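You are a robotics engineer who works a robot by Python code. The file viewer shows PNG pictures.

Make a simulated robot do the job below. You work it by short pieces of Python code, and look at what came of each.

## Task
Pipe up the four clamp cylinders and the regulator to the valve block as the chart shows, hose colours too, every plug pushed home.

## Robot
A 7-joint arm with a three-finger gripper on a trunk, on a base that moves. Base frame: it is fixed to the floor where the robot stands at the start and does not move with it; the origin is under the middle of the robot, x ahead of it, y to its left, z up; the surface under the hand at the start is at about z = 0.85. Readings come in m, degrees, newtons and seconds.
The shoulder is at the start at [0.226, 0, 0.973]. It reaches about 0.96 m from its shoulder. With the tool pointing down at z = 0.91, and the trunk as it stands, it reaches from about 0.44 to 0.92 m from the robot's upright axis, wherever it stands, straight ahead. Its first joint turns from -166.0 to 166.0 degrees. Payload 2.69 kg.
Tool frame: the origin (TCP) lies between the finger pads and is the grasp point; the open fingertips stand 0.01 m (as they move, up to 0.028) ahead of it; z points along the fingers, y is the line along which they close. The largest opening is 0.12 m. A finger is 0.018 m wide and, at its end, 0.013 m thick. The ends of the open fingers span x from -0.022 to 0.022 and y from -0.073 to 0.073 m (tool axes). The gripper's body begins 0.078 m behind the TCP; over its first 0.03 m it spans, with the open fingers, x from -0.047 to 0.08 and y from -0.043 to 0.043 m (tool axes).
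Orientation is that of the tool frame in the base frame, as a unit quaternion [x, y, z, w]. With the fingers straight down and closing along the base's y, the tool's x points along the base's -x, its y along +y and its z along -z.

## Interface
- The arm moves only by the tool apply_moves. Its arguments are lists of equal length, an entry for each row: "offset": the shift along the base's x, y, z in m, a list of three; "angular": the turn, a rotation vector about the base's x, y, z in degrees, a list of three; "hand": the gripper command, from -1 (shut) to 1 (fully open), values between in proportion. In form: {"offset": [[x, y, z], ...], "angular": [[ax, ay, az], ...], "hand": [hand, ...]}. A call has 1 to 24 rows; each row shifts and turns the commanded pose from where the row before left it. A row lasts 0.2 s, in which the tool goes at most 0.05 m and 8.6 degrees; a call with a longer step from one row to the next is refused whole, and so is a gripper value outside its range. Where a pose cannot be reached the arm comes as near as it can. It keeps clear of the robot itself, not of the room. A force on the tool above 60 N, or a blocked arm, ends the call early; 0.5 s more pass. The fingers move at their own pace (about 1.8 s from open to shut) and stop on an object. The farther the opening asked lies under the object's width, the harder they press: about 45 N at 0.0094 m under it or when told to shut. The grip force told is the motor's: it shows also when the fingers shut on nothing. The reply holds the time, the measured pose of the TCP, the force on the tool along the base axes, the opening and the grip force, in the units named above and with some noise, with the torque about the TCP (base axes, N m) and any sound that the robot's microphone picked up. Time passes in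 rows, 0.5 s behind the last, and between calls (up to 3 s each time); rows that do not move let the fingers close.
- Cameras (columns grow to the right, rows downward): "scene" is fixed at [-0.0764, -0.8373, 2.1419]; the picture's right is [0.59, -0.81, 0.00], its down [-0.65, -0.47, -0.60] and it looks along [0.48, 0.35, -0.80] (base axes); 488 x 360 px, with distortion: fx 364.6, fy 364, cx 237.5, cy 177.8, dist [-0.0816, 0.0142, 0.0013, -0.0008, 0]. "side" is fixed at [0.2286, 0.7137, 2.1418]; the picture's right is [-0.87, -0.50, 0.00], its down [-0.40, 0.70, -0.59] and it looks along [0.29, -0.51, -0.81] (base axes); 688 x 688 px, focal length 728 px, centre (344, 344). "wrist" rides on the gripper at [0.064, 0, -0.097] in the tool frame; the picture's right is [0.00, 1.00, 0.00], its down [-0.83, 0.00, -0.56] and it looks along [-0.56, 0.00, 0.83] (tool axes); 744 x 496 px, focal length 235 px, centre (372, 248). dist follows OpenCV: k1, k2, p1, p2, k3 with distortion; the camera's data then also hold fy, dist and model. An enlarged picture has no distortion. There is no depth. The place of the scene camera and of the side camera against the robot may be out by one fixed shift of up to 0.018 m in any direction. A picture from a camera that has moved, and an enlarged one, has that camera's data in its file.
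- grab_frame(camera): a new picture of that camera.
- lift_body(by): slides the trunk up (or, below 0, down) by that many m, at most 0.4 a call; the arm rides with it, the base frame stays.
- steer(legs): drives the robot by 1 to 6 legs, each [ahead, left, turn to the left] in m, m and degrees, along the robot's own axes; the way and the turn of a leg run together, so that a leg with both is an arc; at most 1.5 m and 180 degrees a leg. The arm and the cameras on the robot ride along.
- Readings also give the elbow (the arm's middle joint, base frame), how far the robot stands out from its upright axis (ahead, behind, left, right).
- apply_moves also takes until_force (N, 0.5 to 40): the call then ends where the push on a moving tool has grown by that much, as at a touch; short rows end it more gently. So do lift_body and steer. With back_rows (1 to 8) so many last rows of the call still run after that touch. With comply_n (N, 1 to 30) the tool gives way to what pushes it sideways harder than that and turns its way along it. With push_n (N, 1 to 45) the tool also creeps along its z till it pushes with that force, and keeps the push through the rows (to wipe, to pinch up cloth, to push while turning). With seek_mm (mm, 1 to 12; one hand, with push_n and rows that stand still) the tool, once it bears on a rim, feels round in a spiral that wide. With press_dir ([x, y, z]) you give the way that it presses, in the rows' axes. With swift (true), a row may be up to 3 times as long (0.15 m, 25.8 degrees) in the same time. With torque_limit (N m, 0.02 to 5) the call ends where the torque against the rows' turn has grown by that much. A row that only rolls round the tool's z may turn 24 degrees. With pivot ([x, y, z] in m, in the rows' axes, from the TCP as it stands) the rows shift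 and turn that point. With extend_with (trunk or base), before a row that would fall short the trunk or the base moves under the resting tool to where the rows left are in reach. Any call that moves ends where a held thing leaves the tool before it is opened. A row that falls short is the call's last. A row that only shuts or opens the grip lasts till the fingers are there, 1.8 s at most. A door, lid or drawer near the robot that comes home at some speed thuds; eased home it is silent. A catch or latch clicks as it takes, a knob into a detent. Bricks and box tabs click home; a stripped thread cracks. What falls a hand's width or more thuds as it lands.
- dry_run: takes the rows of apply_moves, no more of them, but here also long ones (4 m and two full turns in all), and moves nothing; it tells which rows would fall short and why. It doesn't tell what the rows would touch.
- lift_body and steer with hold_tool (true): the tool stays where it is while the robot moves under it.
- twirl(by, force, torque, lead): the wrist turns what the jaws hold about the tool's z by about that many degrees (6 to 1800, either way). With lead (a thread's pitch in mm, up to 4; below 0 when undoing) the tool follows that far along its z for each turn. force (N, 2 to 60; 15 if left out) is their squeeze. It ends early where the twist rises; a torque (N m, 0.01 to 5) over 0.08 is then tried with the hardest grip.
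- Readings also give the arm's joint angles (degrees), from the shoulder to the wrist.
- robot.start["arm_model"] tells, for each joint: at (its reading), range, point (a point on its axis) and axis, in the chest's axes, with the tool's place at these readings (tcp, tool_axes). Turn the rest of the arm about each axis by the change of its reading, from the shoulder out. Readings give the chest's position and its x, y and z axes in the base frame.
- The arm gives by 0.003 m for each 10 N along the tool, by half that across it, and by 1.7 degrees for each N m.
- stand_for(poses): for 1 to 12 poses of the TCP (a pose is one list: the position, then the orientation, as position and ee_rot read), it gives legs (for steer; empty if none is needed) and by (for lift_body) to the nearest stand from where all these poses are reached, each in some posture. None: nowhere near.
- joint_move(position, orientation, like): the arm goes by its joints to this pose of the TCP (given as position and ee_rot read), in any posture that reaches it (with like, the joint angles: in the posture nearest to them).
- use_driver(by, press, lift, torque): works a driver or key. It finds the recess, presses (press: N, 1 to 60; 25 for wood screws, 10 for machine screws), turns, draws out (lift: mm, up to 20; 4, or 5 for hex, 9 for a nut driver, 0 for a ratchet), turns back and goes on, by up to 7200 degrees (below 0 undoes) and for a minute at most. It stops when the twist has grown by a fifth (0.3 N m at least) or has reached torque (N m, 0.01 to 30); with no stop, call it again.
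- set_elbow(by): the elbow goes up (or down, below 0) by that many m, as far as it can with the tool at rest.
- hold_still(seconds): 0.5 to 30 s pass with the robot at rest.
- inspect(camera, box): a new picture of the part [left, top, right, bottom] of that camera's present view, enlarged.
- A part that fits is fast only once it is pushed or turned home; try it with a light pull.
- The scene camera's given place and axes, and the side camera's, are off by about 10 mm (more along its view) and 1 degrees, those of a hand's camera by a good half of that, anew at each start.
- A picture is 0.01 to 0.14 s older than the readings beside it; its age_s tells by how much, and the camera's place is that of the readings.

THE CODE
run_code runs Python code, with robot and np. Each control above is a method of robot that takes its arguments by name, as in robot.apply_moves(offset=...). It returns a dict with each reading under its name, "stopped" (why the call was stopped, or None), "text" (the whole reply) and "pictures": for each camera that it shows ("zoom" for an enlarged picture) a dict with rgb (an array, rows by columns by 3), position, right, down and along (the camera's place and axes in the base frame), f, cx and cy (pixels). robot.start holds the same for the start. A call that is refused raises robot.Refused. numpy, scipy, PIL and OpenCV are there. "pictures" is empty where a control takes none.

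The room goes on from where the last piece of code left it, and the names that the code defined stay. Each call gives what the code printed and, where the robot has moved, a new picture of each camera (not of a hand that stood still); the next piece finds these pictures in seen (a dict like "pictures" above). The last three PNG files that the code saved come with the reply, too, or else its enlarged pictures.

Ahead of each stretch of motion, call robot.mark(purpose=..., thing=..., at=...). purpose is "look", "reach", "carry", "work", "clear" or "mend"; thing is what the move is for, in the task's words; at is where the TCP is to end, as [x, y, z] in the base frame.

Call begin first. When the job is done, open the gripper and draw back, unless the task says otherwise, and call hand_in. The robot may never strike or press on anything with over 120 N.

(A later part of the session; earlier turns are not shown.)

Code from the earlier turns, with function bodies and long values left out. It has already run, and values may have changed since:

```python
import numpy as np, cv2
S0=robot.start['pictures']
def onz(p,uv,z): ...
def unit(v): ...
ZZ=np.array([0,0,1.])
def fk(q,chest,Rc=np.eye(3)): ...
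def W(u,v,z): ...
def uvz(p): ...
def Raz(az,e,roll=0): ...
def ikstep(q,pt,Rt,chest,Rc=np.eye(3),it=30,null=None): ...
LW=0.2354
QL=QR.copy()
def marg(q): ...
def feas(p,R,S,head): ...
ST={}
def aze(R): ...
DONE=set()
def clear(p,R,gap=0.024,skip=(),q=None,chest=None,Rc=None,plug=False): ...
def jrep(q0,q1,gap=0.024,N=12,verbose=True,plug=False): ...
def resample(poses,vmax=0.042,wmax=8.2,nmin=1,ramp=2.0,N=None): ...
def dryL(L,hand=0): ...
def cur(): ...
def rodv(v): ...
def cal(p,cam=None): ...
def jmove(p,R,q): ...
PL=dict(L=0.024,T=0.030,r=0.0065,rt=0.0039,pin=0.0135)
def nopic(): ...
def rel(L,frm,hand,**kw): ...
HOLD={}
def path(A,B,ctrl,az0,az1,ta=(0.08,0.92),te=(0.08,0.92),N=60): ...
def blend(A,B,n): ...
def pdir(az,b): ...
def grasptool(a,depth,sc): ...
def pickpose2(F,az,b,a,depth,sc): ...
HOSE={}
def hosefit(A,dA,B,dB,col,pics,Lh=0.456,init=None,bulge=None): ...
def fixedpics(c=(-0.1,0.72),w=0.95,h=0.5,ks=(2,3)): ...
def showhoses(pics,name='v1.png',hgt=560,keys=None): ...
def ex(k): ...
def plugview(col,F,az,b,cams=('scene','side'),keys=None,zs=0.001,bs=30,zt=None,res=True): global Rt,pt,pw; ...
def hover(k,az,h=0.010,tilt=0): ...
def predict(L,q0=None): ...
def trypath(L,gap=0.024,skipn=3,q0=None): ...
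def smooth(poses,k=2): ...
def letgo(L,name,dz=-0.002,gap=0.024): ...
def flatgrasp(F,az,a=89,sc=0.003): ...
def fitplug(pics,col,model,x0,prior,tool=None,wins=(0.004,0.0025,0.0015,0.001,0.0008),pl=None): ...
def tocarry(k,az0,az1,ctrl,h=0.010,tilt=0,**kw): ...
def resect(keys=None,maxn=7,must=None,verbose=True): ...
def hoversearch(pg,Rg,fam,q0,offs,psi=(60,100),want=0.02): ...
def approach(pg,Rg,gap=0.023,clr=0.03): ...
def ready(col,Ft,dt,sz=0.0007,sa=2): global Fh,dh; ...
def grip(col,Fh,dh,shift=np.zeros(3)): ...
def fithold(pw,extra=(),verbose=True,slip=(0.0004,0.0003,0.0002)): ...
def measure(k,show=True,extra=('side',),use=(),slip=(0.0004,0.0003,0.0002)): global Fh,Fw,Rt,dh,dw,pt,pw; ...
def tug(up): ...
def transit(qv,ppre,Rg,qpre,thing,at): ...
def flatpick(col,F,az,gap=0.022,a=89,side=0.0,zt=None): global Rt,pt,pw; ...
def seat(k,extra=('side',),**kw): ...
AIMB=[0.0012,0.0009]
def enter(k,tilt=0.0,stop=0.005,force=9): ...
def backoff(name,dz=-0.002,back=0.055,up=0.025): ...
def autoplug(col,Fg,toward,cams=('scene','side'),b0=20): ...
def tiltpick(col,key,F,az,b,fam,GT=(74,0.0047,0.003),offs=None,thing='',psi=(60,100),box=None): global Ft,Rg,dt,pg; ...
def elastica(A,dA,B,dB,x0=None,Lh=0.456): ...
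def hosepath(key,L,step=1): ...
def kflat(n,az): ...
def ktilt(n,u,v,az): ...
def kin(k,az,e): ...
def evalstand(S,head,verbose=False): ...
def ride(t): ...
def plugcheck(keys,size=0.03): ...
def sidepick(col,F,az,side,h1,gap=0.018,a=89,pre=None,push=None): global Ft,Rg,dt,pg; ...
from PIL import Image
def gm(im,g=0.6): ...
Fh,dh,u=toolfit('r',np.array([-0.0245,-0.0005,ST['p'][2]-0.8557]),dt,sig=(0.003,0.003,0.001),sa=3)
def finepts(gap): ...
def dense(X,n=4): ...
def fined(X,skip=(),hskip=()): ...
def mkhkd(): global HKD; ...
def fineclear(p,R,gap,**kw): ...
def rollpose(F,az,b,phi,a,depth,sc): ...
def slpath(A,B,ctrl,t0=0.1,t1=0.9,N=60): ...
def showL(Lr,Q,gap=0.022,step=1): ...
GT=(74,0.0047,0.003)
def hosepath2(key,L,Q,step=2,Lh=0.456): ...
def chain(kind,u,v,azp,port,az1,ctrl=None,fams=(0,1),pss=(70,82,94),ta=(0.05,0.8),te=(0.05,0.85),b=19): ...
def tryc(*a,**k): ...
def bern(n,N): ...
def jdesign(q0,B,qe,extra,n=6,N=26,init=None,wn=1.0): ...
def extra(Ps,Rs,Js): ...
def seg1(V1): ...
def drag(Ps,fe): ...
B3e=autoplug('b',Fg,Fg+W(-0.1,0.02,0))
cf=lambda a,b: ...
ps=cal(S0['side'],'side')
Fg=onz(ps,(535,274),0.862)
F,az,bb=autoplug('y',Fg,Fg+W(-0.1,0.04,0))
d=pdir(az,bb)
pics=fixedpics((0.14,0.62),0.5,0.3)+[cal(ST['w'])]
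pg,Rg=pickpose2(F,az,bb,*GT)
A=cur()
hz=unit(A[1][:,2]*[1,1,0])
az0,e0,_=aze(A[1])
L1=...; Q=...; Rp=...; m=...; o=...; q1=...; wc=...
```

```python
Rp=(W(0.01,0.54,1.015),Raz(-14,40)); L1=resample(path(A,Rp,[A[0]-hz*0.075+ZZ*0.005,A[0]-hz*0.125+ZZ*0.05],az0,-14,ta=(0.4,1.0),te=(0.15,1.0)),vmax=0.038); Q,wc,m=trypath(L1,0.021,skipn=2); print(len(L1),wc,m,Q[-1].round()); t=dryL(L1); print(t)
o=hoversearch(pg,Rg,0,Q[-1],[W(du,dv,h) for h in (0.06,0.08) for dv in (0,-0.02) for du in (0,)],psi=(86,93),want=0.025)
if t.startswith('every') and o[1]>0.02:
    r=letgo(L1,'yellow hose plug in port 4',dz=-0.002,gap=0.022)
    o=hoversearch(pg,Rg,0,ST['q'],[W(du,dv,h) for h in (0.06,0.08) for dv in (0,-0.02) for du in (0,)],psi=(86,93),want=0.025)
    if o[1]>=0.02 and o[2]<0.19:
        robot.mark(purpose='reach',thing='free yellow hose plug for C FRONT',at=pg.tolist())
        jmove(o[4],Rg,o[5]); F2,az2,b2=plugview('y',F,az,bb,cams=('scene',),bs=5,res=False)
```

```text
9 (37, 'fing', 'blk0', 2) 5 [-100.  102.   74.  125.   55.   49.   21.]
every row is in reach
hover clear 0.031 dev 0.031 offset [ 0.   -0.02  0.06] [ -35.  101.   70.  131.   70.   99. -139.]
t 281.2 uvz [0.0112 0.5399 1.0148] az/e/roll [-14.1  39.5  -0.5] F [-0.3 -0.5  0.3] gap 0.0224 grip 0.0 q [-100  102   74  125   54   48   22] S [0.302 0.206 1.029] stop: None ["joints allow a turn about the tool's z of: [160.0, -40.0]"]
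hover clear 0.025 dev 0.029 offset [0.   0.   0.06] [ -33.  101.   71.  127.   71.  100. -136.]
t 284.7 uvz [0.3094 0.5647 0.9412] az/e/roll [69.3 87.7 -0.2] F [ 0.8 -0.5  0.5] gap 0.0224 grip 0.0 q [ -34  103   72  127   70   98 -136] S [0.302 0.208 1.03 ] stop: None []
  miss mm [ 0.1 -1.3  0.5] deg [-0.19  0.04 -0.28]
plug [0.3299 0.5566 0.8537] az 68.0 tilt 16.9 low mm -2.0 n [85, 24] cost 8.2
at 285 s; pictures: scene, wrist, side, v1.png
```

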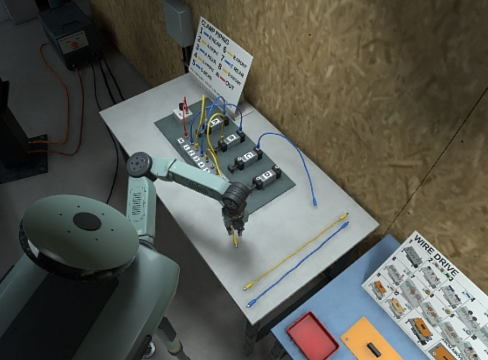

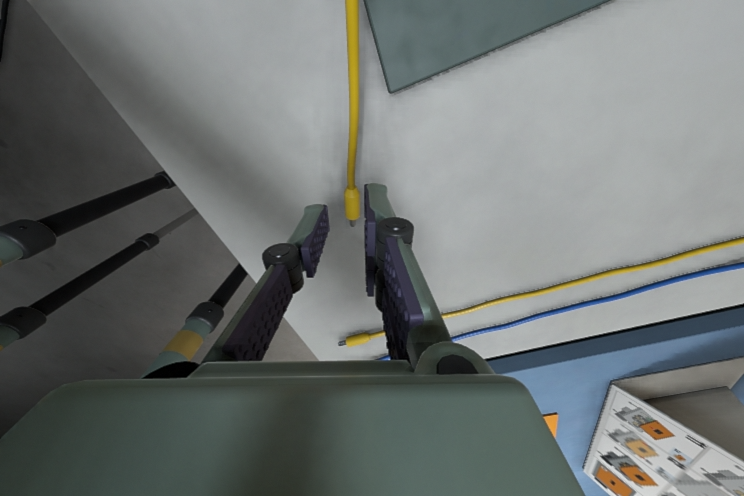

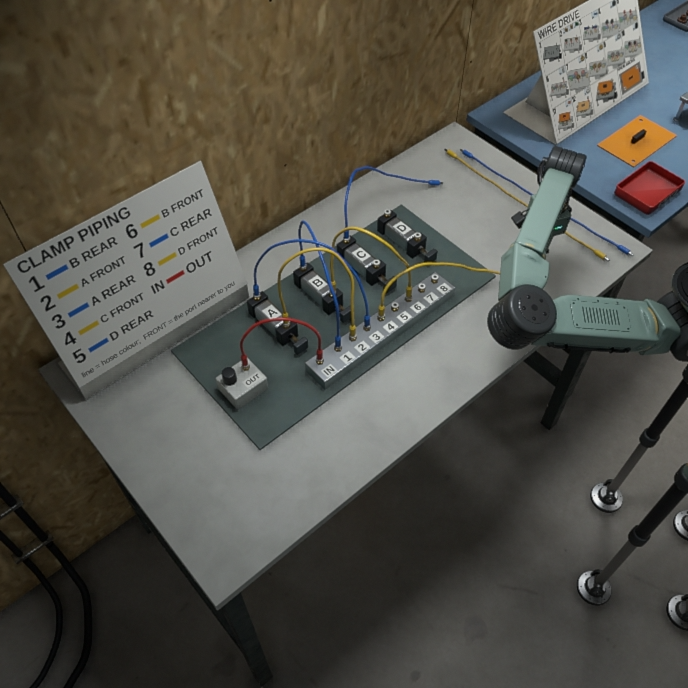

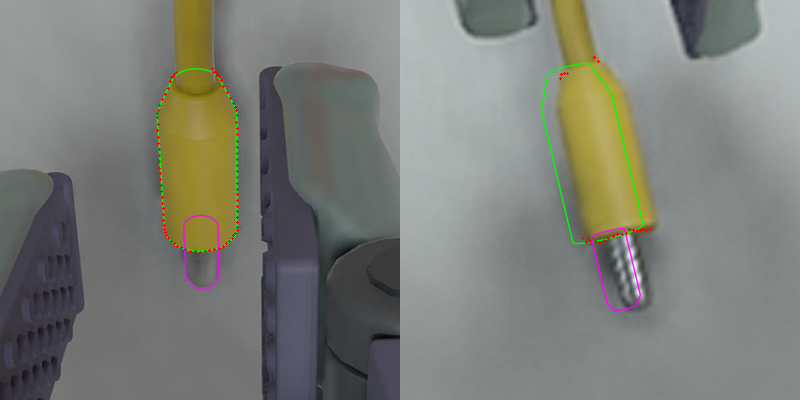

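```python
F2,az2,b2=plugview('y',F,az,bb,cams=(),bs=1.0,zs=0.0001,res=False)
F,az,bb=F2,az2,b2
pg,Rg=pickpose2(F,az,bb,*GT); Ft,dt=grasptool(*GT); c=clear(pg,Rg,0.022); print({k:v for k,v in c.items() if v[0]<20})
if c['fing'][0]>=1:
    approach(pg,Rg); ready('y',Ft,dt)
```

```text
plug [0.3288 0.5572 0.856 ] az 67.8 tilt 18.8 low mm -0.0 n [85] cost 9.1
{'fing': (3, 'table')}
t 286.5 uvz [0.3074 0.5676 0.8816] az/e/roll [68.  87.3  0.4] F [0.9 0.2 0.5] gap 0.0224 grip 0.1 q [ -34  100   79  131   78   93 -136] S [0.302 0.207 1.03 ] stop: None ["joints allow a turn about the tool's z of: [310.0, -40.0]"]
in tool mm [-25.2  -0.3  25. ] pitch 15.3 yaw -0.5 n 78 cost 5.9
wanted [-24.9   0.   24.1]
at 287 s; pictures: scene, wrist, side, v1.png
```

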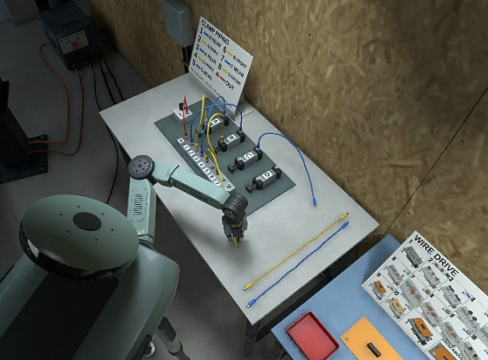

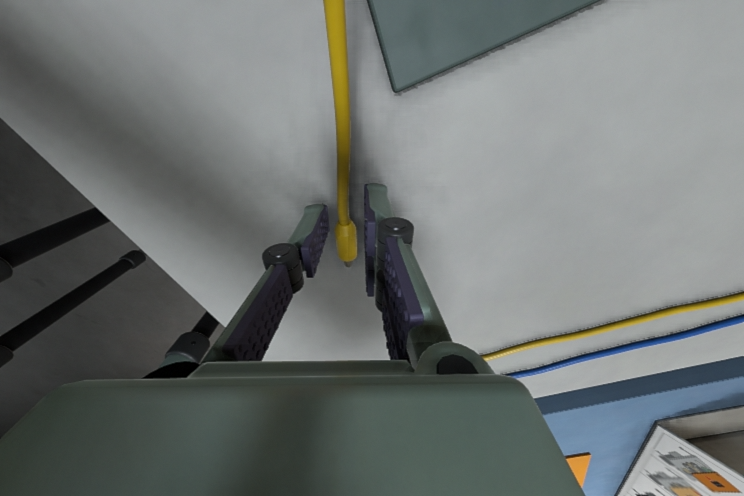

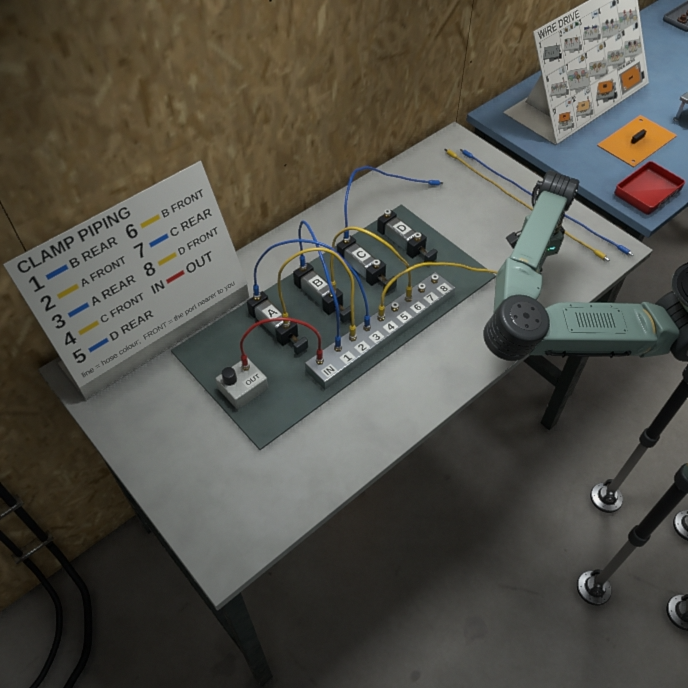

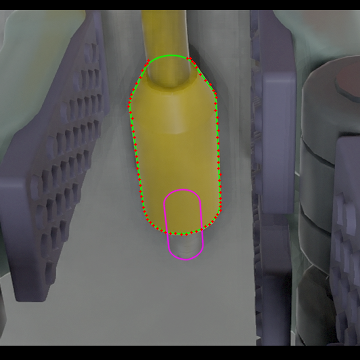

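```python
HOLD.pop('x',None); r=grip('y',Fh,dh,shift=np.array([0.0,-0.0002,0.0009]))
h4=HOSE.pop('4',None); mkhkd()
for cf in (lambda a,b:[a+ZZ*0.12,W(0.20,0.60,1.14),W(0.10,0.76,1.14),b+W(0.02,-0.01,0.07)],):
    A,B,L,wc=tocarry('CF',68,55,cf,ta=(0.1,0.8),te=(0.02,0.55)); Q=predict(L); print(Q[:,5].round(),Q[:,1].round(),Q[:,3].round(),Q[:,4].round())
    XX=hosepath2('4',L,Q,step=1)
print(uvz(XX[-1][::5]).round(3).tolist())
```

```text
t 288.1 uvz [0.3074 0.5677 0.8812] az/e/roll [68.  87.3  0.4] F [ 0.6  0.3 -0.1] gap 0.0128 grip 44.7 q [ -34  100   80  131   78   93 -136] S [0.302 0.207 1.03 ] stop: None ['mean force: [0.2, 0.05, -0.13]', "joints allow a turn about the tool's z of: [310.0, -40.0]"]
in tool mm [-24.9  -0.2  24.1] pitch 15.1 yaw -0.8 n 44 cost 4.6
rows 17 end q [ -30.  118.  110.  114.  143.   90. -120.] worst (60, 'fing', 'pCF', 14) margin -8 elbow [0.037 0.396 1.189]
pin clear mm 20
[ 94.  97. 101. 105. 108. 110. 111. 111. 110. 108. 105.  99.  95.  92.
  91.  90.  90.] [100. 104. 109. 114. 118. 122. 125. 127. 130. 131. 132. 130. 128. 125.
 121. 119. 118.] [130. 129. 128. 127. 126. 126. 126. 126. 126. 126. 125. 122. 119. 117.
 116. 115. 114.] [ 77.  75.  74.  75.  78.  82.  88.  95. 102. 112. 121. 125. 130. 134.
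 139. 142. 143.]
0 [0.31 0.57 0.89] [68. 87.] top 1.017 bend 3.1 over [('6', -20)] hand 42 fore 145 others (193, 'elb', '6')
1 [0.3  0.57 0.92] [68. 84.] top 1.033 bend 2.7 over [('6', -9)] hand 47 fore 150 others (203, 'elb', '6')
2 [0.29 0.57 0.95] [68. 77.] top 1.057 bend 2.4 over [('6', 0)] hand 56 fore 156 others (220, 'elb', '6')
3 [0.28 0.58 0.99] [67. 69.] top 1.081 bend 2.2 over [('6', 3)] hand 66 fore 162 others (235, 'fing', '6')
4 [0.26 0.59 1.01] [66. 61.] top 1.102 bend 2.3 over [('6', 0)] hand 75 fore 167 others (219, 'fing', '6')
5 [0.25 0.6  1.03] [65. 53.] top 1.121 bend 2.4 over [('6', 3)] hand 83 fore 172 others (203, 'fing', '6')
6 [0.23 0.62 1.05] [64. 45.] top 1.139 bend 2.7 over [('6', -3)] hand 88 fore 176 others (189, 'fing', '6')
7 [0.21 0.63 1.07] [63. 37.] top 1.154 bend 3.1 over [('6', 0)] hand 89 fore 180 others (174, 'fing', '6')
8 [0.19 0.65 1.08] [62. 29.] top 1.168 bend 3.7 over [('6', 2)] hand 90 fore 185 others (156, 'fing', '6')
9 [0.17 0.67 1.09] [61. 21.] top 1.179 bend 4.3 over [('6', -2)] hand 91 fore 191 others (134, 'fing', '6')
10 [0.14 0.7  1.09] [59. 15.] top 1.186 bend 4.9 over [('6', 36)] hand 90 fore 196 others (112, 'fing', '6')
11 [0.12 0.72 1.08] [57. 15.] top 1.184 bend 5.3 over [('6', 52)] hand 89 fore 200 others (94, 'fing', '6')
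12 [0.09 0.75 1.06] [56. 15.] top 1.177 bend 5.6 over [('6', 50)] hand 86 fore 201 others (86, 'fing', '6')
13 [0.08 0.77 1.04] [55. 15.] top 1.165 bend 5.8 over [('6', 40)] hand 78 fore 200 others (77, 'fing', '6')
14 [0.06 0.78 1.01] [55. 15.] top 1.151 bend 6.0 over [('6', 23)] hand 73 fore 199 others (71, 'fing', '6')
15 [0.05 0.78 0.98] [55. 15.] top 1.139 bend 6.1 over [('6', 6)] hand 72 fore 199 others (66, 'body', '6')
16 [0.05 0.78 0.97] [55. 15.] top 1.135 bend 6.2 over [('6', 4)] hand 71 fore 199 others (62, 'body', '6')
[[-0.05, 0.682, 0.933], [-0.054, 0.677, 0.983], [-0.059, 0.671, 1.033], [-0.055, 0.676, 1.083], [-0.037, 0.7, 1.122], [-0.007, 0.738, 1.135], [0.021, 0.773, 1.113], [0.037, 0.792, 1.07], [0.039, 0.796, 1.02], [0.037, 0.793, 0.969]]
at 288 s; pictures: scene, wrist, side, v1.png
```

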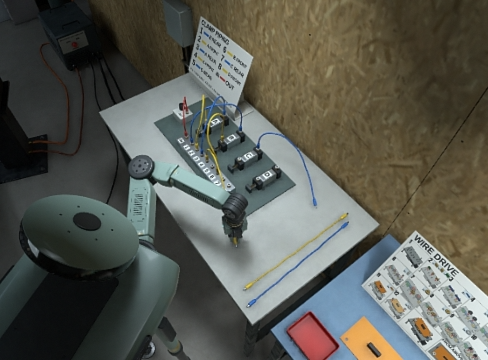

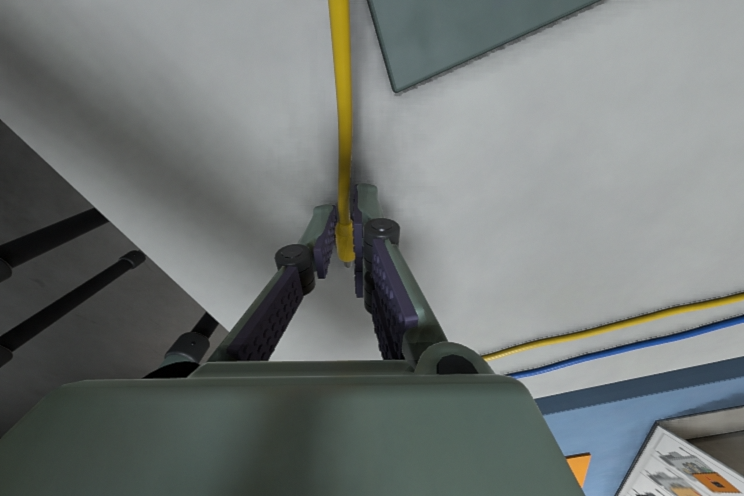

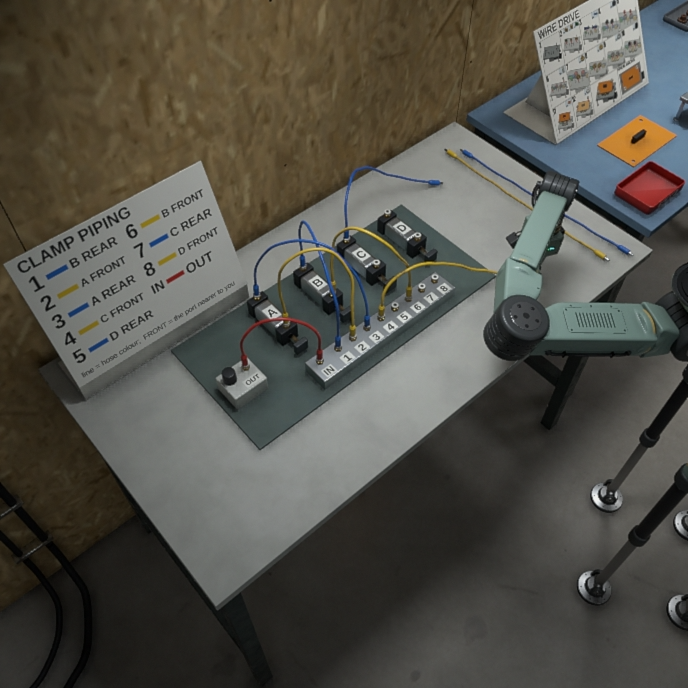

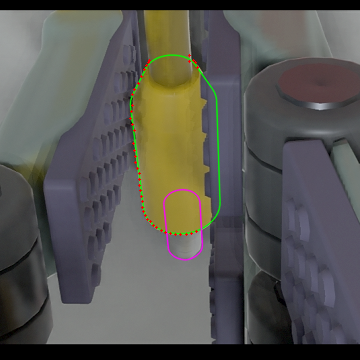

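```python
def predictL(L,q0=None,mg=3):
    q=ST['q'].copy() if q0 is None else np.array(q0,float); out=[]; p0,R0=fk(q,ST['chest'],ST['Rc'])[:2]
    nul=lambda q:np.radians(np.maximum(0,QL[:,0]+mg-q)-np.maximum(0,q-QL[:,1]+mg))*2
    for p,R in L:
        for pp,RR in blend((p0,R0),(p,R),2):
            q,e=ikstep(q,pp,RR,ST['chest'],ST['Rc'],8)
            if marg(q)<mg: q,e=ikstep(q,pp,RR,ST['chest'],ST['Rc'],20,null=nul)
        p0,R0=p,R; out.append(q.copy())
    return np.array(out)
cf=lambda a,b:[a+ZZ*0.11,W(0.19,0.60,1.12),W(0.10,0.76,1.13),b+W(0.02,-0.01,0.07)]
A=cur(); B=hover('CF',52,0.010); B0=hover('CF',40,0.010)
P=[]
for t,(p,R) in zip(np.linspace(0,1,61),path(A,B,cf(A[0],B[0]),68,52,ta=(0.0,0.5),te=(0.02,0.55))):
    P.append((p,rodv(ZZ*np.radians(-10*np.sin(np.pi*t)**2))@R))
L=resample(P,vmax=0.036); Q=predictL(L); print(len(L),Q[:,5].round(),Q[:,1].round(),Q[:,3].round(),Q[:,4].round(),marg(Q).min())
showL(L,Q,0.013,step=2); print(clear(B[0]-ZZ*0.024,B[1],0.013,['CF'],Q[-1])); print(dryL(L,-1)); nopic()
```

```text
18 [ 94.  97. 100. 103. 105. 106. 106. 105. 103. 100.  97.  94.  92.  91.
  91.  92.  92.  92.] [100. 103. 108. 112. 115. 117. 119. 120. 121. 121. 121. 121. 120. 118.
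 116. 114. 112. 111.] [130. 130. 129. 129. 130. 131. 132. 134. 136. 137. 137. 134. 129. 124.
 120. 118. 116. 116.] [ 77.  75.  75.  77.  80.  85.  91.  98. 107. 117. 128. 135. 137. 140.
 143. 146. 148. 149.] 2.9999999964757365
[0.307 0.568 0.89 ] [68. 87.  0.] [ -34  100   78  130   77   94 -135] fing (11, 'table') elb 183 (193, 'elb', '6')
[0.293 0.574 0.947] [64. 77.  0.] [ -33  108   72  129   75  100 -132] fing (66, 'table') elb 207 (218, 'elb', '6')
[0.266 0.589 0.997] [57. 63.  0.] [ -34  115   69  130   80  105 -125] fing (111, 'plate') elb 218 (221, 'fing', '6')
[0.236 0.61  1.033] [51. 48.  0.] [ -37  119   68  132   91  106 -117] fing (142, 'plate') elb 220 (191, 'fing', '6')
[0.201 0.638 1.061] [46. 34.  0.] [ -42  121   69  136  107  103 -110] fing (147, 'p8') elb 220 (157, 'fing', '6')
[0.158 0.679 1.079] [42. 19.  0.] [ -46  121   76  137  128   97 -108] fing (132, 'p6') elb 220 (120, 'fing', '6')
[0.112 0.728 1.073] [44. 15.  1.] [ -45  120   85  129  137   92 -107] fing (111, 'p6') elb 220 (91, 'fing', '6')
[0.074 0.767 1.032] [49. 15.  1.] [ -39  116   95  120  143   91 -109] fing (83, 'p6') elb 219 (74, 'fing', '6')
[0.053 0.782 0.978] [52. 15.  1.] [ -35  112  103  116  148   92 -112] fing (33, 'pCF') elb 182 (60, 'body', '6')
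{'fing': (14, 'blk9'), 'body': (36, 'pDF'), 'box': (25, 'p8'), 'cam': (72, 'p6'), 'neck': (58, 'p8'), 'wrist': (100, 'blk0'), 'fore': (128, 'blk0'), 'elb': (177, 'p6')}
every row is in reach
at 288 s; pictures: scene, wrist, side, n.png
```

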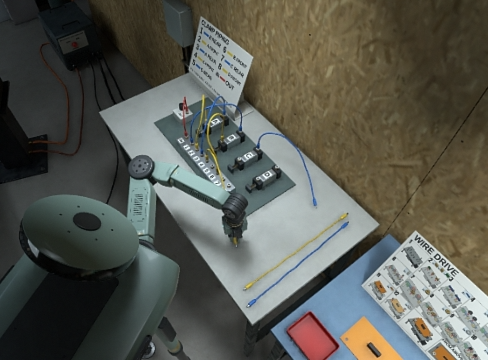

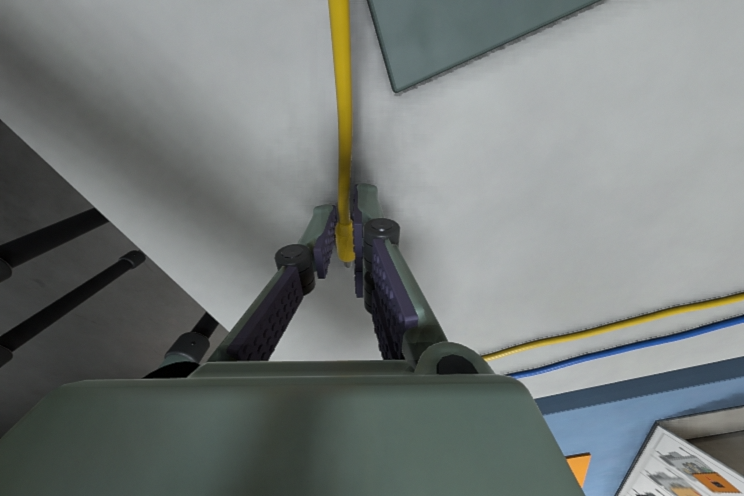

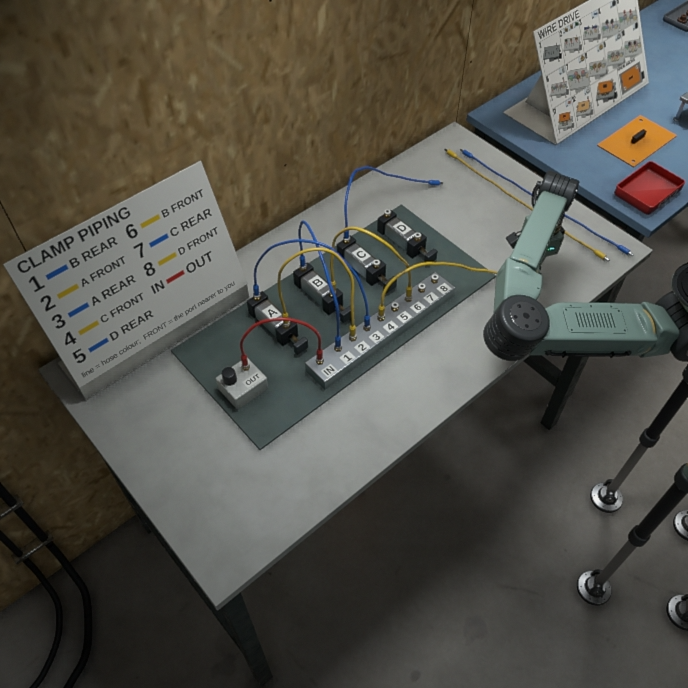

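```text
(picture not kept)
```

```python
robot.mark(purpose='carry',thing='yellow hose plug to C FRONT',at=B[0].tolist())
r=rel(L,A,-1); print(uvz(r['elbow']))
measure('CF',extra=('side','scene'))
```

```text
t 292.1 uvz [0.0532 0.7798 0.9675] az/e/roll [52.3 15.1  0.6] F [0.6 0.8 0.4] gap 0.0128 grip 44.9 q [ -36  107  102  116  152   94 -110] S [0.302 0.207 1.033] stop: None ["joints allow a turn about the tool's z of: [290.0, -70.0]"]
[-5.12200512e-04  3.78338998e-01  1.13230000e+00]
resect ['5', 'DR'] E [ 1.3  1.9 -0.8 -0.5  1.1  1.4] res 0.4
slip mm [0.13 0.07 0.04] pitch 14.9 yaw -1.2 n [45]
tool [0.0548 0.7797 0.9668] [52.1 15.4  0.6] tip-port [ 4.3 -3.5  7. ] face-port [ 4.3 -3.4 20.2] dir [ 0.001 -0.013 -1.   ]
at 292 s; pictures: scene, wrist, side, v1.png
```

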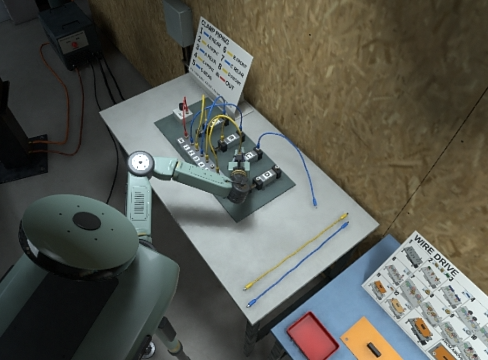

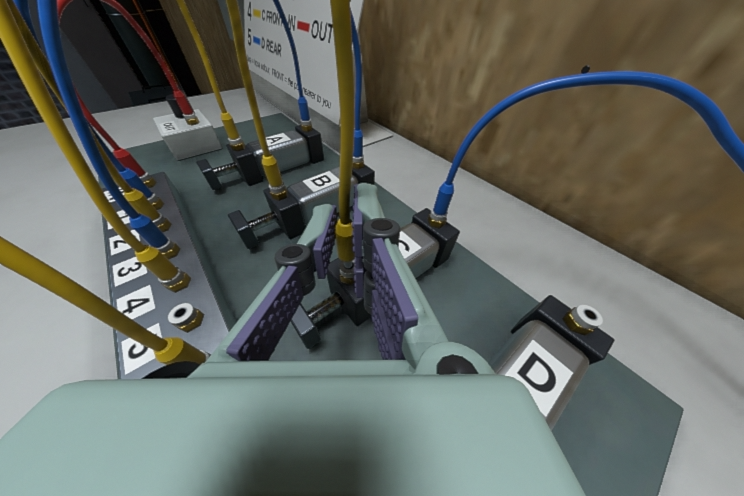

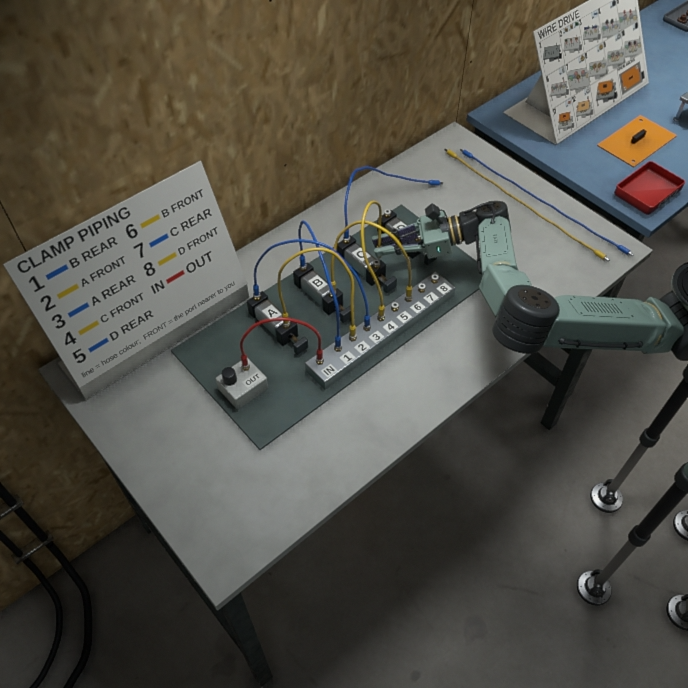

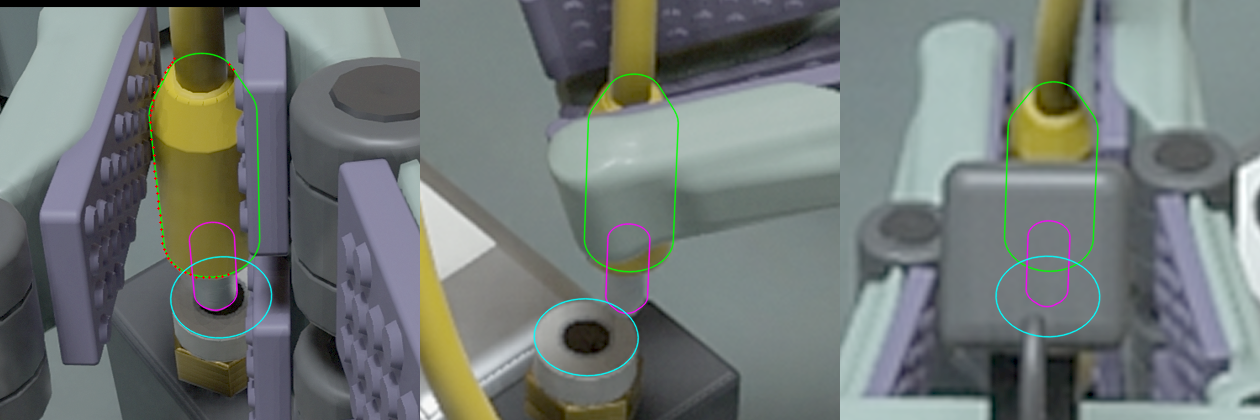

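```python
AIMB[0]=0.0005
r=seat('CF',extra=('side','scene'))
```

```text
{}
t 294.0 uvz [0.0477 0.7858 0.957 ] az/e/roll [52.3 14.7  1. ] F [ 2.  -1.7  3.6] gap 0.0128 grip 44.5 q [ -35  106  103  116  154   94 -111] S [0.303 0.207 1.033] stop: None ["joints allow a turn about the tool's z of: [300.0, -70.0]"]
t 297.3 uvz [0.048  0.7842 0.9498] az/e/roll [52.2 15.2  1. ] F [  0.9  -0.8 -10.5] gap 0.0128 grip 44.5 q [ -35  105  103  116  154   94 -111] S [0.301 0.209 1.033] stop: None ['mean force: [-0.85, -0.35, -10.24]', "joints allow a turn about the tool's z of: [300.0, -70.0]", 'heard: snap']
resect ['5', 'DR'] E [ 1.3  2.  -0.9 -0.6  0.7  0.1] res 0.1
slip mm [0.06 0.02 0.02] pitch 13.3 yaw -2.0 n [42]
tool [0.0502 0.7837 0.9494] [52.1 15.3  1.1] tip-port [  0.2  -0.2 -10.4] face-port [-0.   0.2  2.8] dir [ 0.017 -0.033 -0.999]
at 297 s; pictures: scene, wrist, side, v1.png
```

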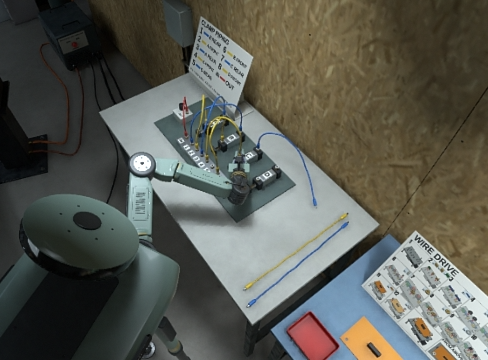

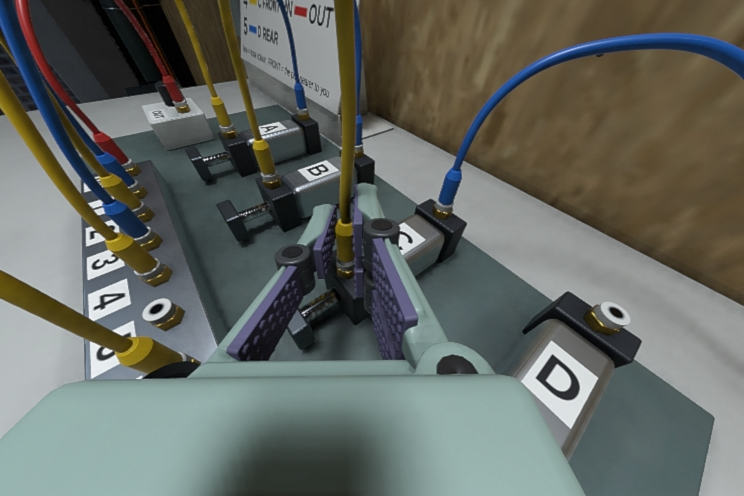

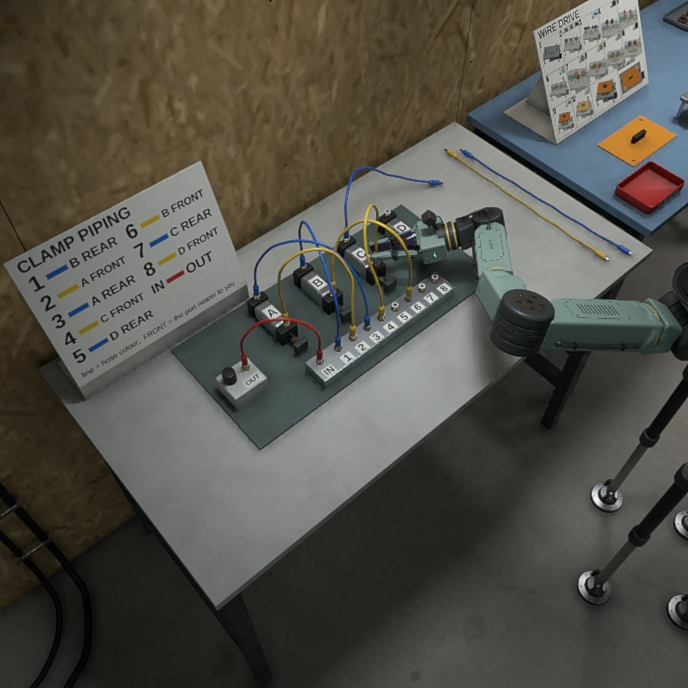

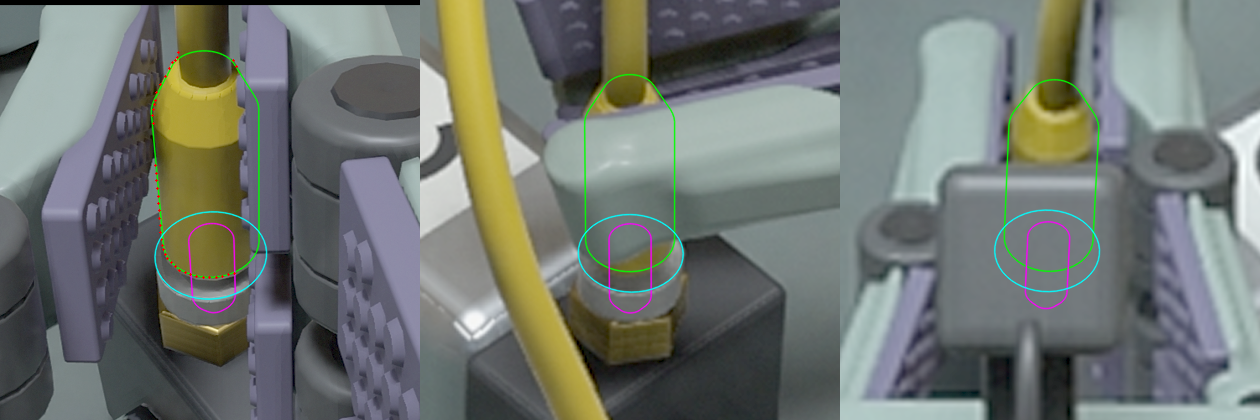

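```python
DONE.add('CF')
pics=fixedpics((-0.02,0.74),0.36,0.3)+[cal(ST['w'])]
HOSE['6']=hosefit(*ex('6'),*ex('BF'),'y',pics); HOSE['4']=hosefit(*ex('4'),*ex('CF'),'y',pics); mkhkd()
for k in '46': print(uvz(HOSE[k][::5]).round(3).tolist())
showhoses(pics[:2],keys=['4','6'],hgt=600)
F,az,bb=B3e; Fg=F.copy(); F,az,bb=autoplug('b',Fg,Fg+W(-0.1,0.04,0)); B3e=(F,az,bb)
for a_,dep in ((74,0.0047),(78,0.0047),(70,0.004)):
  for phi in (0,6,10,14,-6):
    p,R=rollpose(F,az,bb,phi,a_,dep,0.003); m,q=feas(p,R,ST['S'],ST['head']); wz=uvz(p-R[:,2]*LW)
    print(a_,phi,np.round(aze(R)),'wrist dist',np.linalg.norm(p-R[:,2]*LW-ST['S']).round(3),None if q is None else (m[0].max().round(),q[0,m[0].argmax()].round()),{k:float(v[0]) for k,v in fineclear(p,R,0.019,hskip=('CR',)).items() if v[0]<8})
```

```text
[[-0.05, 0.682, 0.933], [-0.053, 0.689, 0.984], [-0.062, 0.7, 1.033], [-0.057, 0.707, 1.084], [-0.034, 0.725, 1.124], [-0.008, 0.766, 1.13], [0.023, 0.79, 1.097], [0.037, 0.798, 1.048], [0.037, 0.797, 0.997], [0.037, 0.793, 0.946]]
[[0.032, 0.682, 0.933], [0.026, 0.682, 0.983], [0.013, 0.674, 1.033], [-0.001, 0.677, 1.081], [-0.017, 0.708, 1.118], [-0.039, 0.753, 1.121], [-0.069, 0.78, 1.092], [-0.086, 0.791, 1.047], [-0.09, 0.795, 0.996], [-0.093, 0.794, 0.946]]
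scene [0.384 0.931 0.856] 65 365
side [0.385 0.93  0.856] 63 366
plug [0.3857 0.9301 0.8559] az 64.2 tilt 18.9 low mm -0.1 n [95, 89] cost 8.5
74 0 [64. 87. -0.] wrist dist 0.735 None {'fp': 2.8, 'fh': 4.1, 'th': 3.5}
74 6 [62. 87.  6.] wrist dist 0.712 (np.float64(26.0), array([ 51.,  98., -94.,  32., -84.,  88., -52.])) {'fp': 3.8, 'fh': 5.1, 'th': 1.3}
74 10 [61. 87.  9.] wrist dist 0.696 (np.float64(28.0), array([ 13.,  95.,  86.,  43.,  92.,  87., -87.])) {'fp': 4.4, 'fh': 5.9, 'th': -0.1}
74 14 [60. 86. 13.] wrist dist 0.681 (np.float64(30.0), array([  9.,  93.,  82.,  51.,  96.,  85., -89.])) {'fp': 5.1, 'fh': 6.6, 'th': -1.4}
74 -6 [66. 87. -6.] wrist dist 0.759 None {'fp': 0.6, 'fh': 2.0, 'th': 4.5}
78 0 [64. 83.  0.] wrist dist 0.729 None {'fp': 2.8, 'fh': 6.0, 'th': 4.4}
78 6 [62. 83.  6.] wrist dist 0.705 (np.float64(27.0), array([ 55.,  97., -90.,  37., -84.,  87., -50.])) {'fp': 3.8, 'fh': 7.0, 'th': 2.2}
78 10 [61. 83.  9.] wrist dist 0.689 (np.float64(29.0), array([ 60.,  95., -86.,  47., -91.,  85., -44.])) {'fp': 4.5, 'fh': 7.7, 'th': 0.8}
78 14 [60. 82. 13.] wrist dist 0.673 (np.float64(30.0), array([ 62.,  93., -82.,  54., -98.,  85., -39.])) {'fp': 5.1, 'th': -0.5}
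78 -6 [66. 83. -6.] wrist dist 0.754 None {'fp': 0.6, 'fh': 3.8, 'th': 5.4}
70 0 [64. 91.  0.] wrist dist 0.741 None {'fp': 3.2, 'fh': 2.7, 'th': 2.9}
70 6 [62. 91.  6.] wrist dist 0.719 (np.float64(22.0), array([ 46.,  97., -91.,  24., -91.,  92., -54.])) {'fp': 4.2, 'fh': 3.7, 'th': 0.8}
70 10 [61. 91.  9.] wrist dist 0.704 (np.float64(28.0), array([ 14.,  95.,  86.,  38.,  88.,  87., -83.])) {'fp': 4.9, 'fh': 4.5, 'th': -0.6}
70 14 [60. 91. 13.] wrist dist 0.689 (np.float64(30.0), array([  9.,  93.,  82.,  47.,  91.,  85., -86.])) {'fp': 5.6, 'fh': 5.4, 'th': -1.8}
70 -6 [66. 91. -6.] wrist dist 0.764 None {'fp': 1.0, 'fh': 0.6, 'th': 3.9}
at 297 s; pictures: v1.png, v2.png
```

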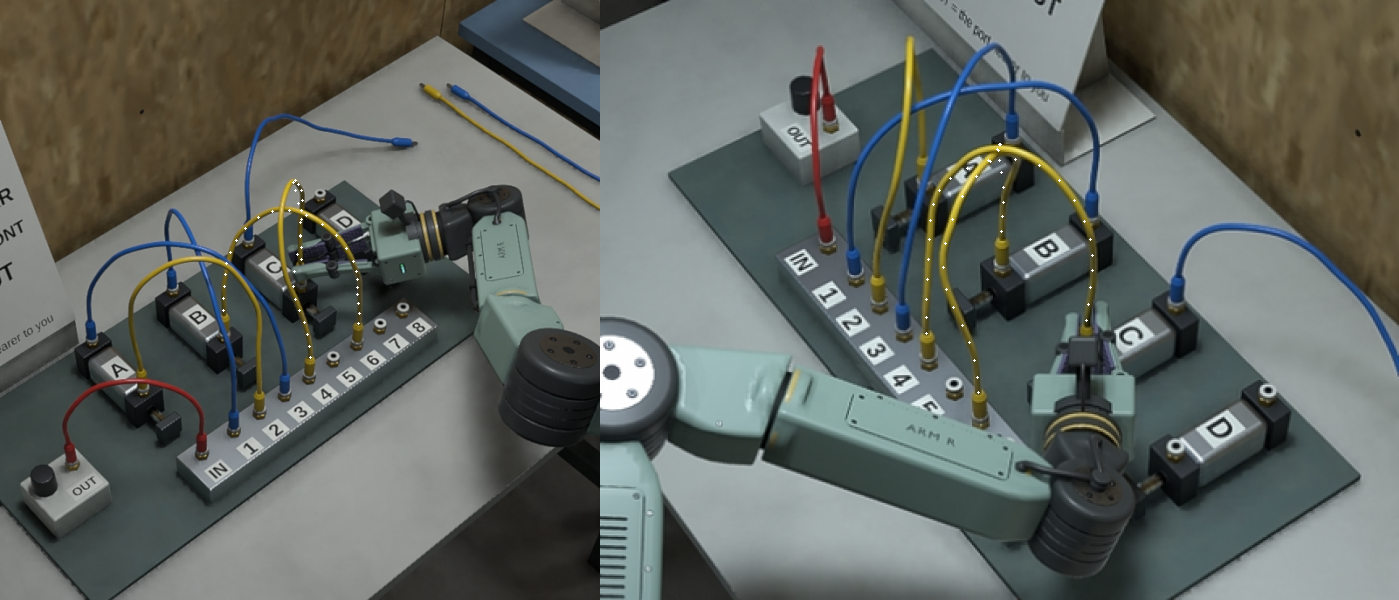

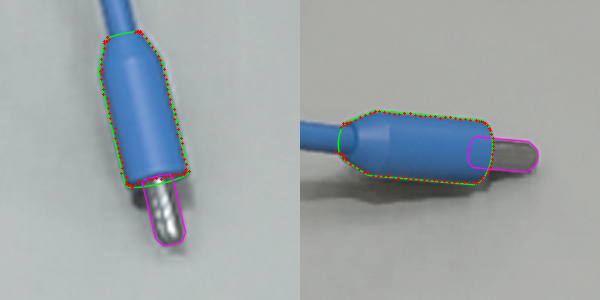

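```python
GT2=(79,0.005,0.003); PHI=7
pg,Rg=rollpose(F,az,bb,PHI,*GT2); print(uvz(pg),aze(Rg),fineclear(pg,Rg,0.020,hskip=('CR',)))
A=cur(); hz=unit(A[1][:,2]*[1,1,0]); az0,e0,_=aze(A[1])
Rp=(A[0]-hz*0.08+ZZ*0.05,Raz(az0,e0+8)); L1=resample(path(A,Rp,[A[0]-hz*0.045+ZZ*0.005],az0,az0,te=(0.3,1.0)),vmax=0.034); Q=predictL(L1); showL(L1,Q,0.021); q1=Q[-1]
def hs2(pg,Rg,fam,q0,offs,ps,want=0.03):
    return hoversearch(pg,Rg,fam,q0,offs,psi=ps,want=want)
o=hs2(pg,Rg,0,q1,[-Rg[:,2]*h+W(0,dv,0) for h in (0.05,0.07) for dv in (0,-0.015)],(60,90))
jrep(q1,o[5],gap=0.021)
# the carry after it
Ft,dt=grasptool(*GT2); HS=dict(HOLD); HOLD.update(F=Ft,d=dt); qg=predict([(pg,Rg)],o[5])[-1]
for az1 in (-15,-22):
    B=hover('7',az1,0.010); Lc=resample(path((pg,Rg),B,[pg+W(0,-0.02,0.1),W(0.28,0.72,1.03),W(0.10,0.62,1.03),B[0]+ZZ*0.04],62,az1,ta=(0.03,0.7),te=(0.2,0.92)),vmax=0.04); Qc=predictL(Lc,qg); print(az1,len(Lc),Qc[::3].round().astype(int).tolist(),Qc[-1].round(),marg(Qc).min(),fineclear(B[0]-ZZ*0.023,B[1],0.021,skip=('7',)))
```

```text
[0.36532058 0.93747551 0.88260274] (np.float64(61.90940726367924), np.float64(81.89475392671982), np.float64(6.620062973778595)) {'fp': (np.float64(3.7), 'table'), 'fh': (np.float64(7.4), 'table'), 'th': (np.float64(1.7), 'table'), 'fprox': (np.float64(36.1), 'table'), 'tprox': (np.float64(33.0), 'table')}
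[0.054 0.779 0.951] [52. 15.  1.] [ -35  106  103  117  154   95 -112] fing (0, 'pCF') elb 161 (6, 'fing', '4')
[0.072 0.765 0.959] [52. 16.  1.] [ -35  106  102  120  152   98 -112] fing (8, 'pCF') elb 171 (14, 'fing', '4')
[0.094 0.749 0.976] [52. 20.  0.] [ -36  108   96  123  144  100 -110] fing (32, 'pCF') elb 190 (38, 'fing', '4')
[0.107 0.738 0.994] [52. 23.  0.] [ -36  109   91  124  139  102 -108] fing (52, 'pCF') elb 205 (55, 'fing', '4')
[0.111 0.735 1.   ] [52. 23.  0.] [ -36  109   90  124  137  103 -108] fing (59, 'pCF') elb 209 (61, 'fing', '4')
hover clear 0.032 dev 0.052 offset [ 0.003 -0.008  0.049] [ 16. 101.  88.  41.  92.  93. -89.]
[0.111 0.735 1.   ] z [-0.73  0.56 -0.39] x [-0.31  0.24  0.92] 0.0 fing (59, 'pCF')
[0.119 0.762 0.996] z [-0.72  0.53 -0.46] x [-0.37  0.27  0.89] 0.017 fing (48, 'pCF')
[0.13  0.787 0.992] z [-0.7   0.5  -0.52] x [-0.43  0.29  0.85] 0.03 fing (49, 'pCF')
[0.144 0.81  0.988] z [-0.67  0.46 -0.59] x [-0.49  0.32  0.81] 0.04 fing (48, 'pDF')
[0.16  0.831 0.982] z [-0.63  0.43 -0.65] x [-0.55  0.34  0.76] 0.047 fing (46, 'pDR')
[0.18  0.85  0.977] z [-0.58  0.39 -0.71] x [-0.61  0.36  0.7 ] 0.051 fing (33, 'pDR')
[0.201 0.868 0.97 ] z [-0.53  0.36 -0.77] x [-0.67  0.38  0.64] 0.052 fing (36, 'pDR')
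[0.225 0.883 0.964] z [-0.46  0.33 -0.82] x [-0.72  0.4   0.56] 0.05 fing (36, 'pDR')
[0.251 0.896 0.957] z [-0.39  0.29 -0.87] x [-0.77  0.42  0.49] 0.045 fing (48, 'blk14')
[0.279 0.908 0.95 ] z [-0.32  0.26 -0.91] x [-0.81  0.43  0.4 ] 0.037 fing (65, 'plate')
[0.308 0.917 0.944] z [-0.24  0.23 -0.94] x [-0.84  0.44  0.32] 0.027 fing (62, 'table')
[0.338 0.924 0.937] z [-0.15  0.2  -0.97] x [-0.86  0.45  0.23] 0.014 fing (56, 'table')
[0.369 0.929 0.931] z [-0.07  0.17 -0.98] x [-0.88  0.45  0.14] 0.0 fing (50, 'table')
dev 0.052 worst (33, 'fing', 'pDR') zmin 0.931
-15 18 [[16, 98, 89, 42, 93, 90, -90], [0, 103, 83, 66, 88, 95, -83], [-22, 106, 76, 97, 90, 91, -72], [-44, 99, 68, 119, 97, 81, -54], [-65, 82, 65, 130, 99, 66, -25], [-79, 59, 71, 130, 98, 49, 6]] [-82.  52.  75. 129.  99.  45.  14.] 16.627148698092185 {'fp': (np.float64(9.9), 'p8'), 'fh': (np.float64(29.1), 'p8'), 'th': (np.float64(9.8), 'p6'), 'fprox': (np.float64(21.0), 'blk0'), 'tprox': (np.float64(9.7), 'p6')}
-22 18 [[16, 98, 89, 42, 93, 90, -90], [-1, 103, 83, 68, 88, 95, -81], [-23, 105, 76, 97, 90, 91, -68], [-44, 98, 67, 118, 95, 80, -48], [-63, 80, 63, 126, 94, 67, -15], [-76, 56, 66, 125, 88, 56, 17]] [-78.  48.  69. 123.  89.  53.  26.] 18.911357764846272 {'fp': (np.float64(10.7), 'p8'), 'fh': (np.float64(28.9), 'p8'), 'th': (np.float64(8.2), 'p6'), 'fprox': (np.float64(21.0), 'blk0'), 'tprox': (np.float64(4.9), 'p6')}
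at 297 s; pictures: none, as the robot has not moved
```

```python
r=letgo(L1,'yellow hose plug in C FRONT',dz=-0.004,gap=0.020)
o=hs2(pg,Rg,0,ST['q'],[-Rg[:,2]*h+W(0,dv,0) for h in (0.05,0.06) for dv in (0,)],(60,72))
if o[1]>=0.022 and o[2]<0.19:
    robot.mark(purpose='reach',thing='free blue hose plug for port 7',at=pg.tolist())
    jmove(o[4],Rg,o[5]); F2,az2,b2=plugview('b',F,az,bb,cams=(),bs=1.0,zs=0.0001,res=False)
    im=np.array(Image.open('v1.png')); plugcheck(['CF','4','BF','6','CR']); im2=Image.open('v1.png'); im2.save('v2.png'); Image.fromarray(im).save('v1.png')
```

```text
t 299.4 uvz [0.1097 0.7355 0.9999] az/e/roll [52.2 22.4  0.2] F [0.6 0.8 0.2] gap 0.0204 grip 0.1 q [ -36  110   91  124  138  102 -108] S [0.301 0.207 1.03 ] stop: None ["joints allow a turn about the tool's z of: [290.0, -80.0]"]
hover clear 0.01 dev 0.058 offset [ 0.004 -0.01   0.059] [ 17. 107. 103.  40.  77.  88. -88.]
at 299 s; pictures: scene, wrist, side
```

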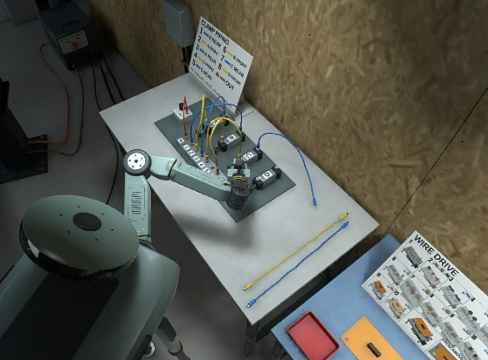

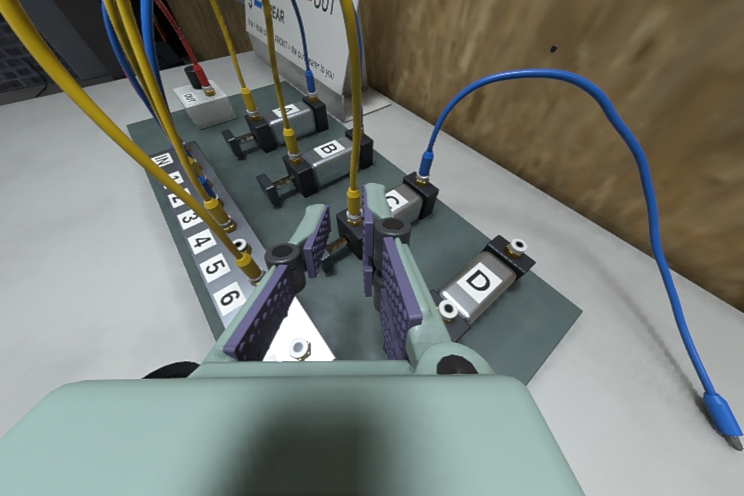

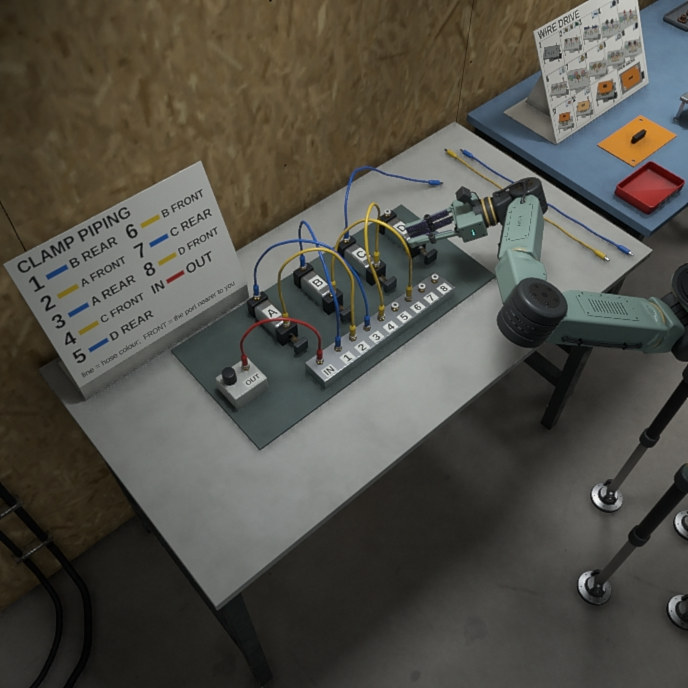

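```python
o=hs2(pg,Rg,0,ST['q'],[-Rg[:,2]*h+W(0,dv,0) for h in (0.05,0.06) for dv in (0,)],(60,90))
if o[1]>=0.022 and o[2]<0.19:
    robot.mark(purpose='reach',thing='free blue hose plug for port 7',at=pg.tolist())
    jmove(o[4],Rg,o[5]); F2,az2,b2=plugview('b',F,az,bb,cams=(),bs=1.0,zs=0.0001,res=False)
    im=np.array(Image.open('v1.png')); plugcheck(['CF','4','BF','6','CR']); im2=Image.open('v1.png'); im2.save('v2.png'); Image.fromarray(im).save('v1.png')
```

```text
hover clear 0.033 dev 0.054 offset [ 0.003 -0.008  0.049] [ 17. 101.  88.  40.  92.  93. -89.]
t 302.3 uvz [0.3693 0.9284 0.931 ] az/e/roll [62.  81.8  6.8] F [-0.2 -0.1 -0.5] gap 0.0204 grip 0.0 q [ 16 101  88  41  93  93 -89] S [0.302 0.207 1.032] stop: None []
  miss mm [ 0.5 -0.7 -0.8] deg [0.18 0.05 0.08]
plug [0.3841 0.9307 0.8559] az 64.2 tilt 18.2 low mm 0.0 n [89] cost 6.6
at 302 s; pictures: scene, wrist, side, v2.png, v1.png
```

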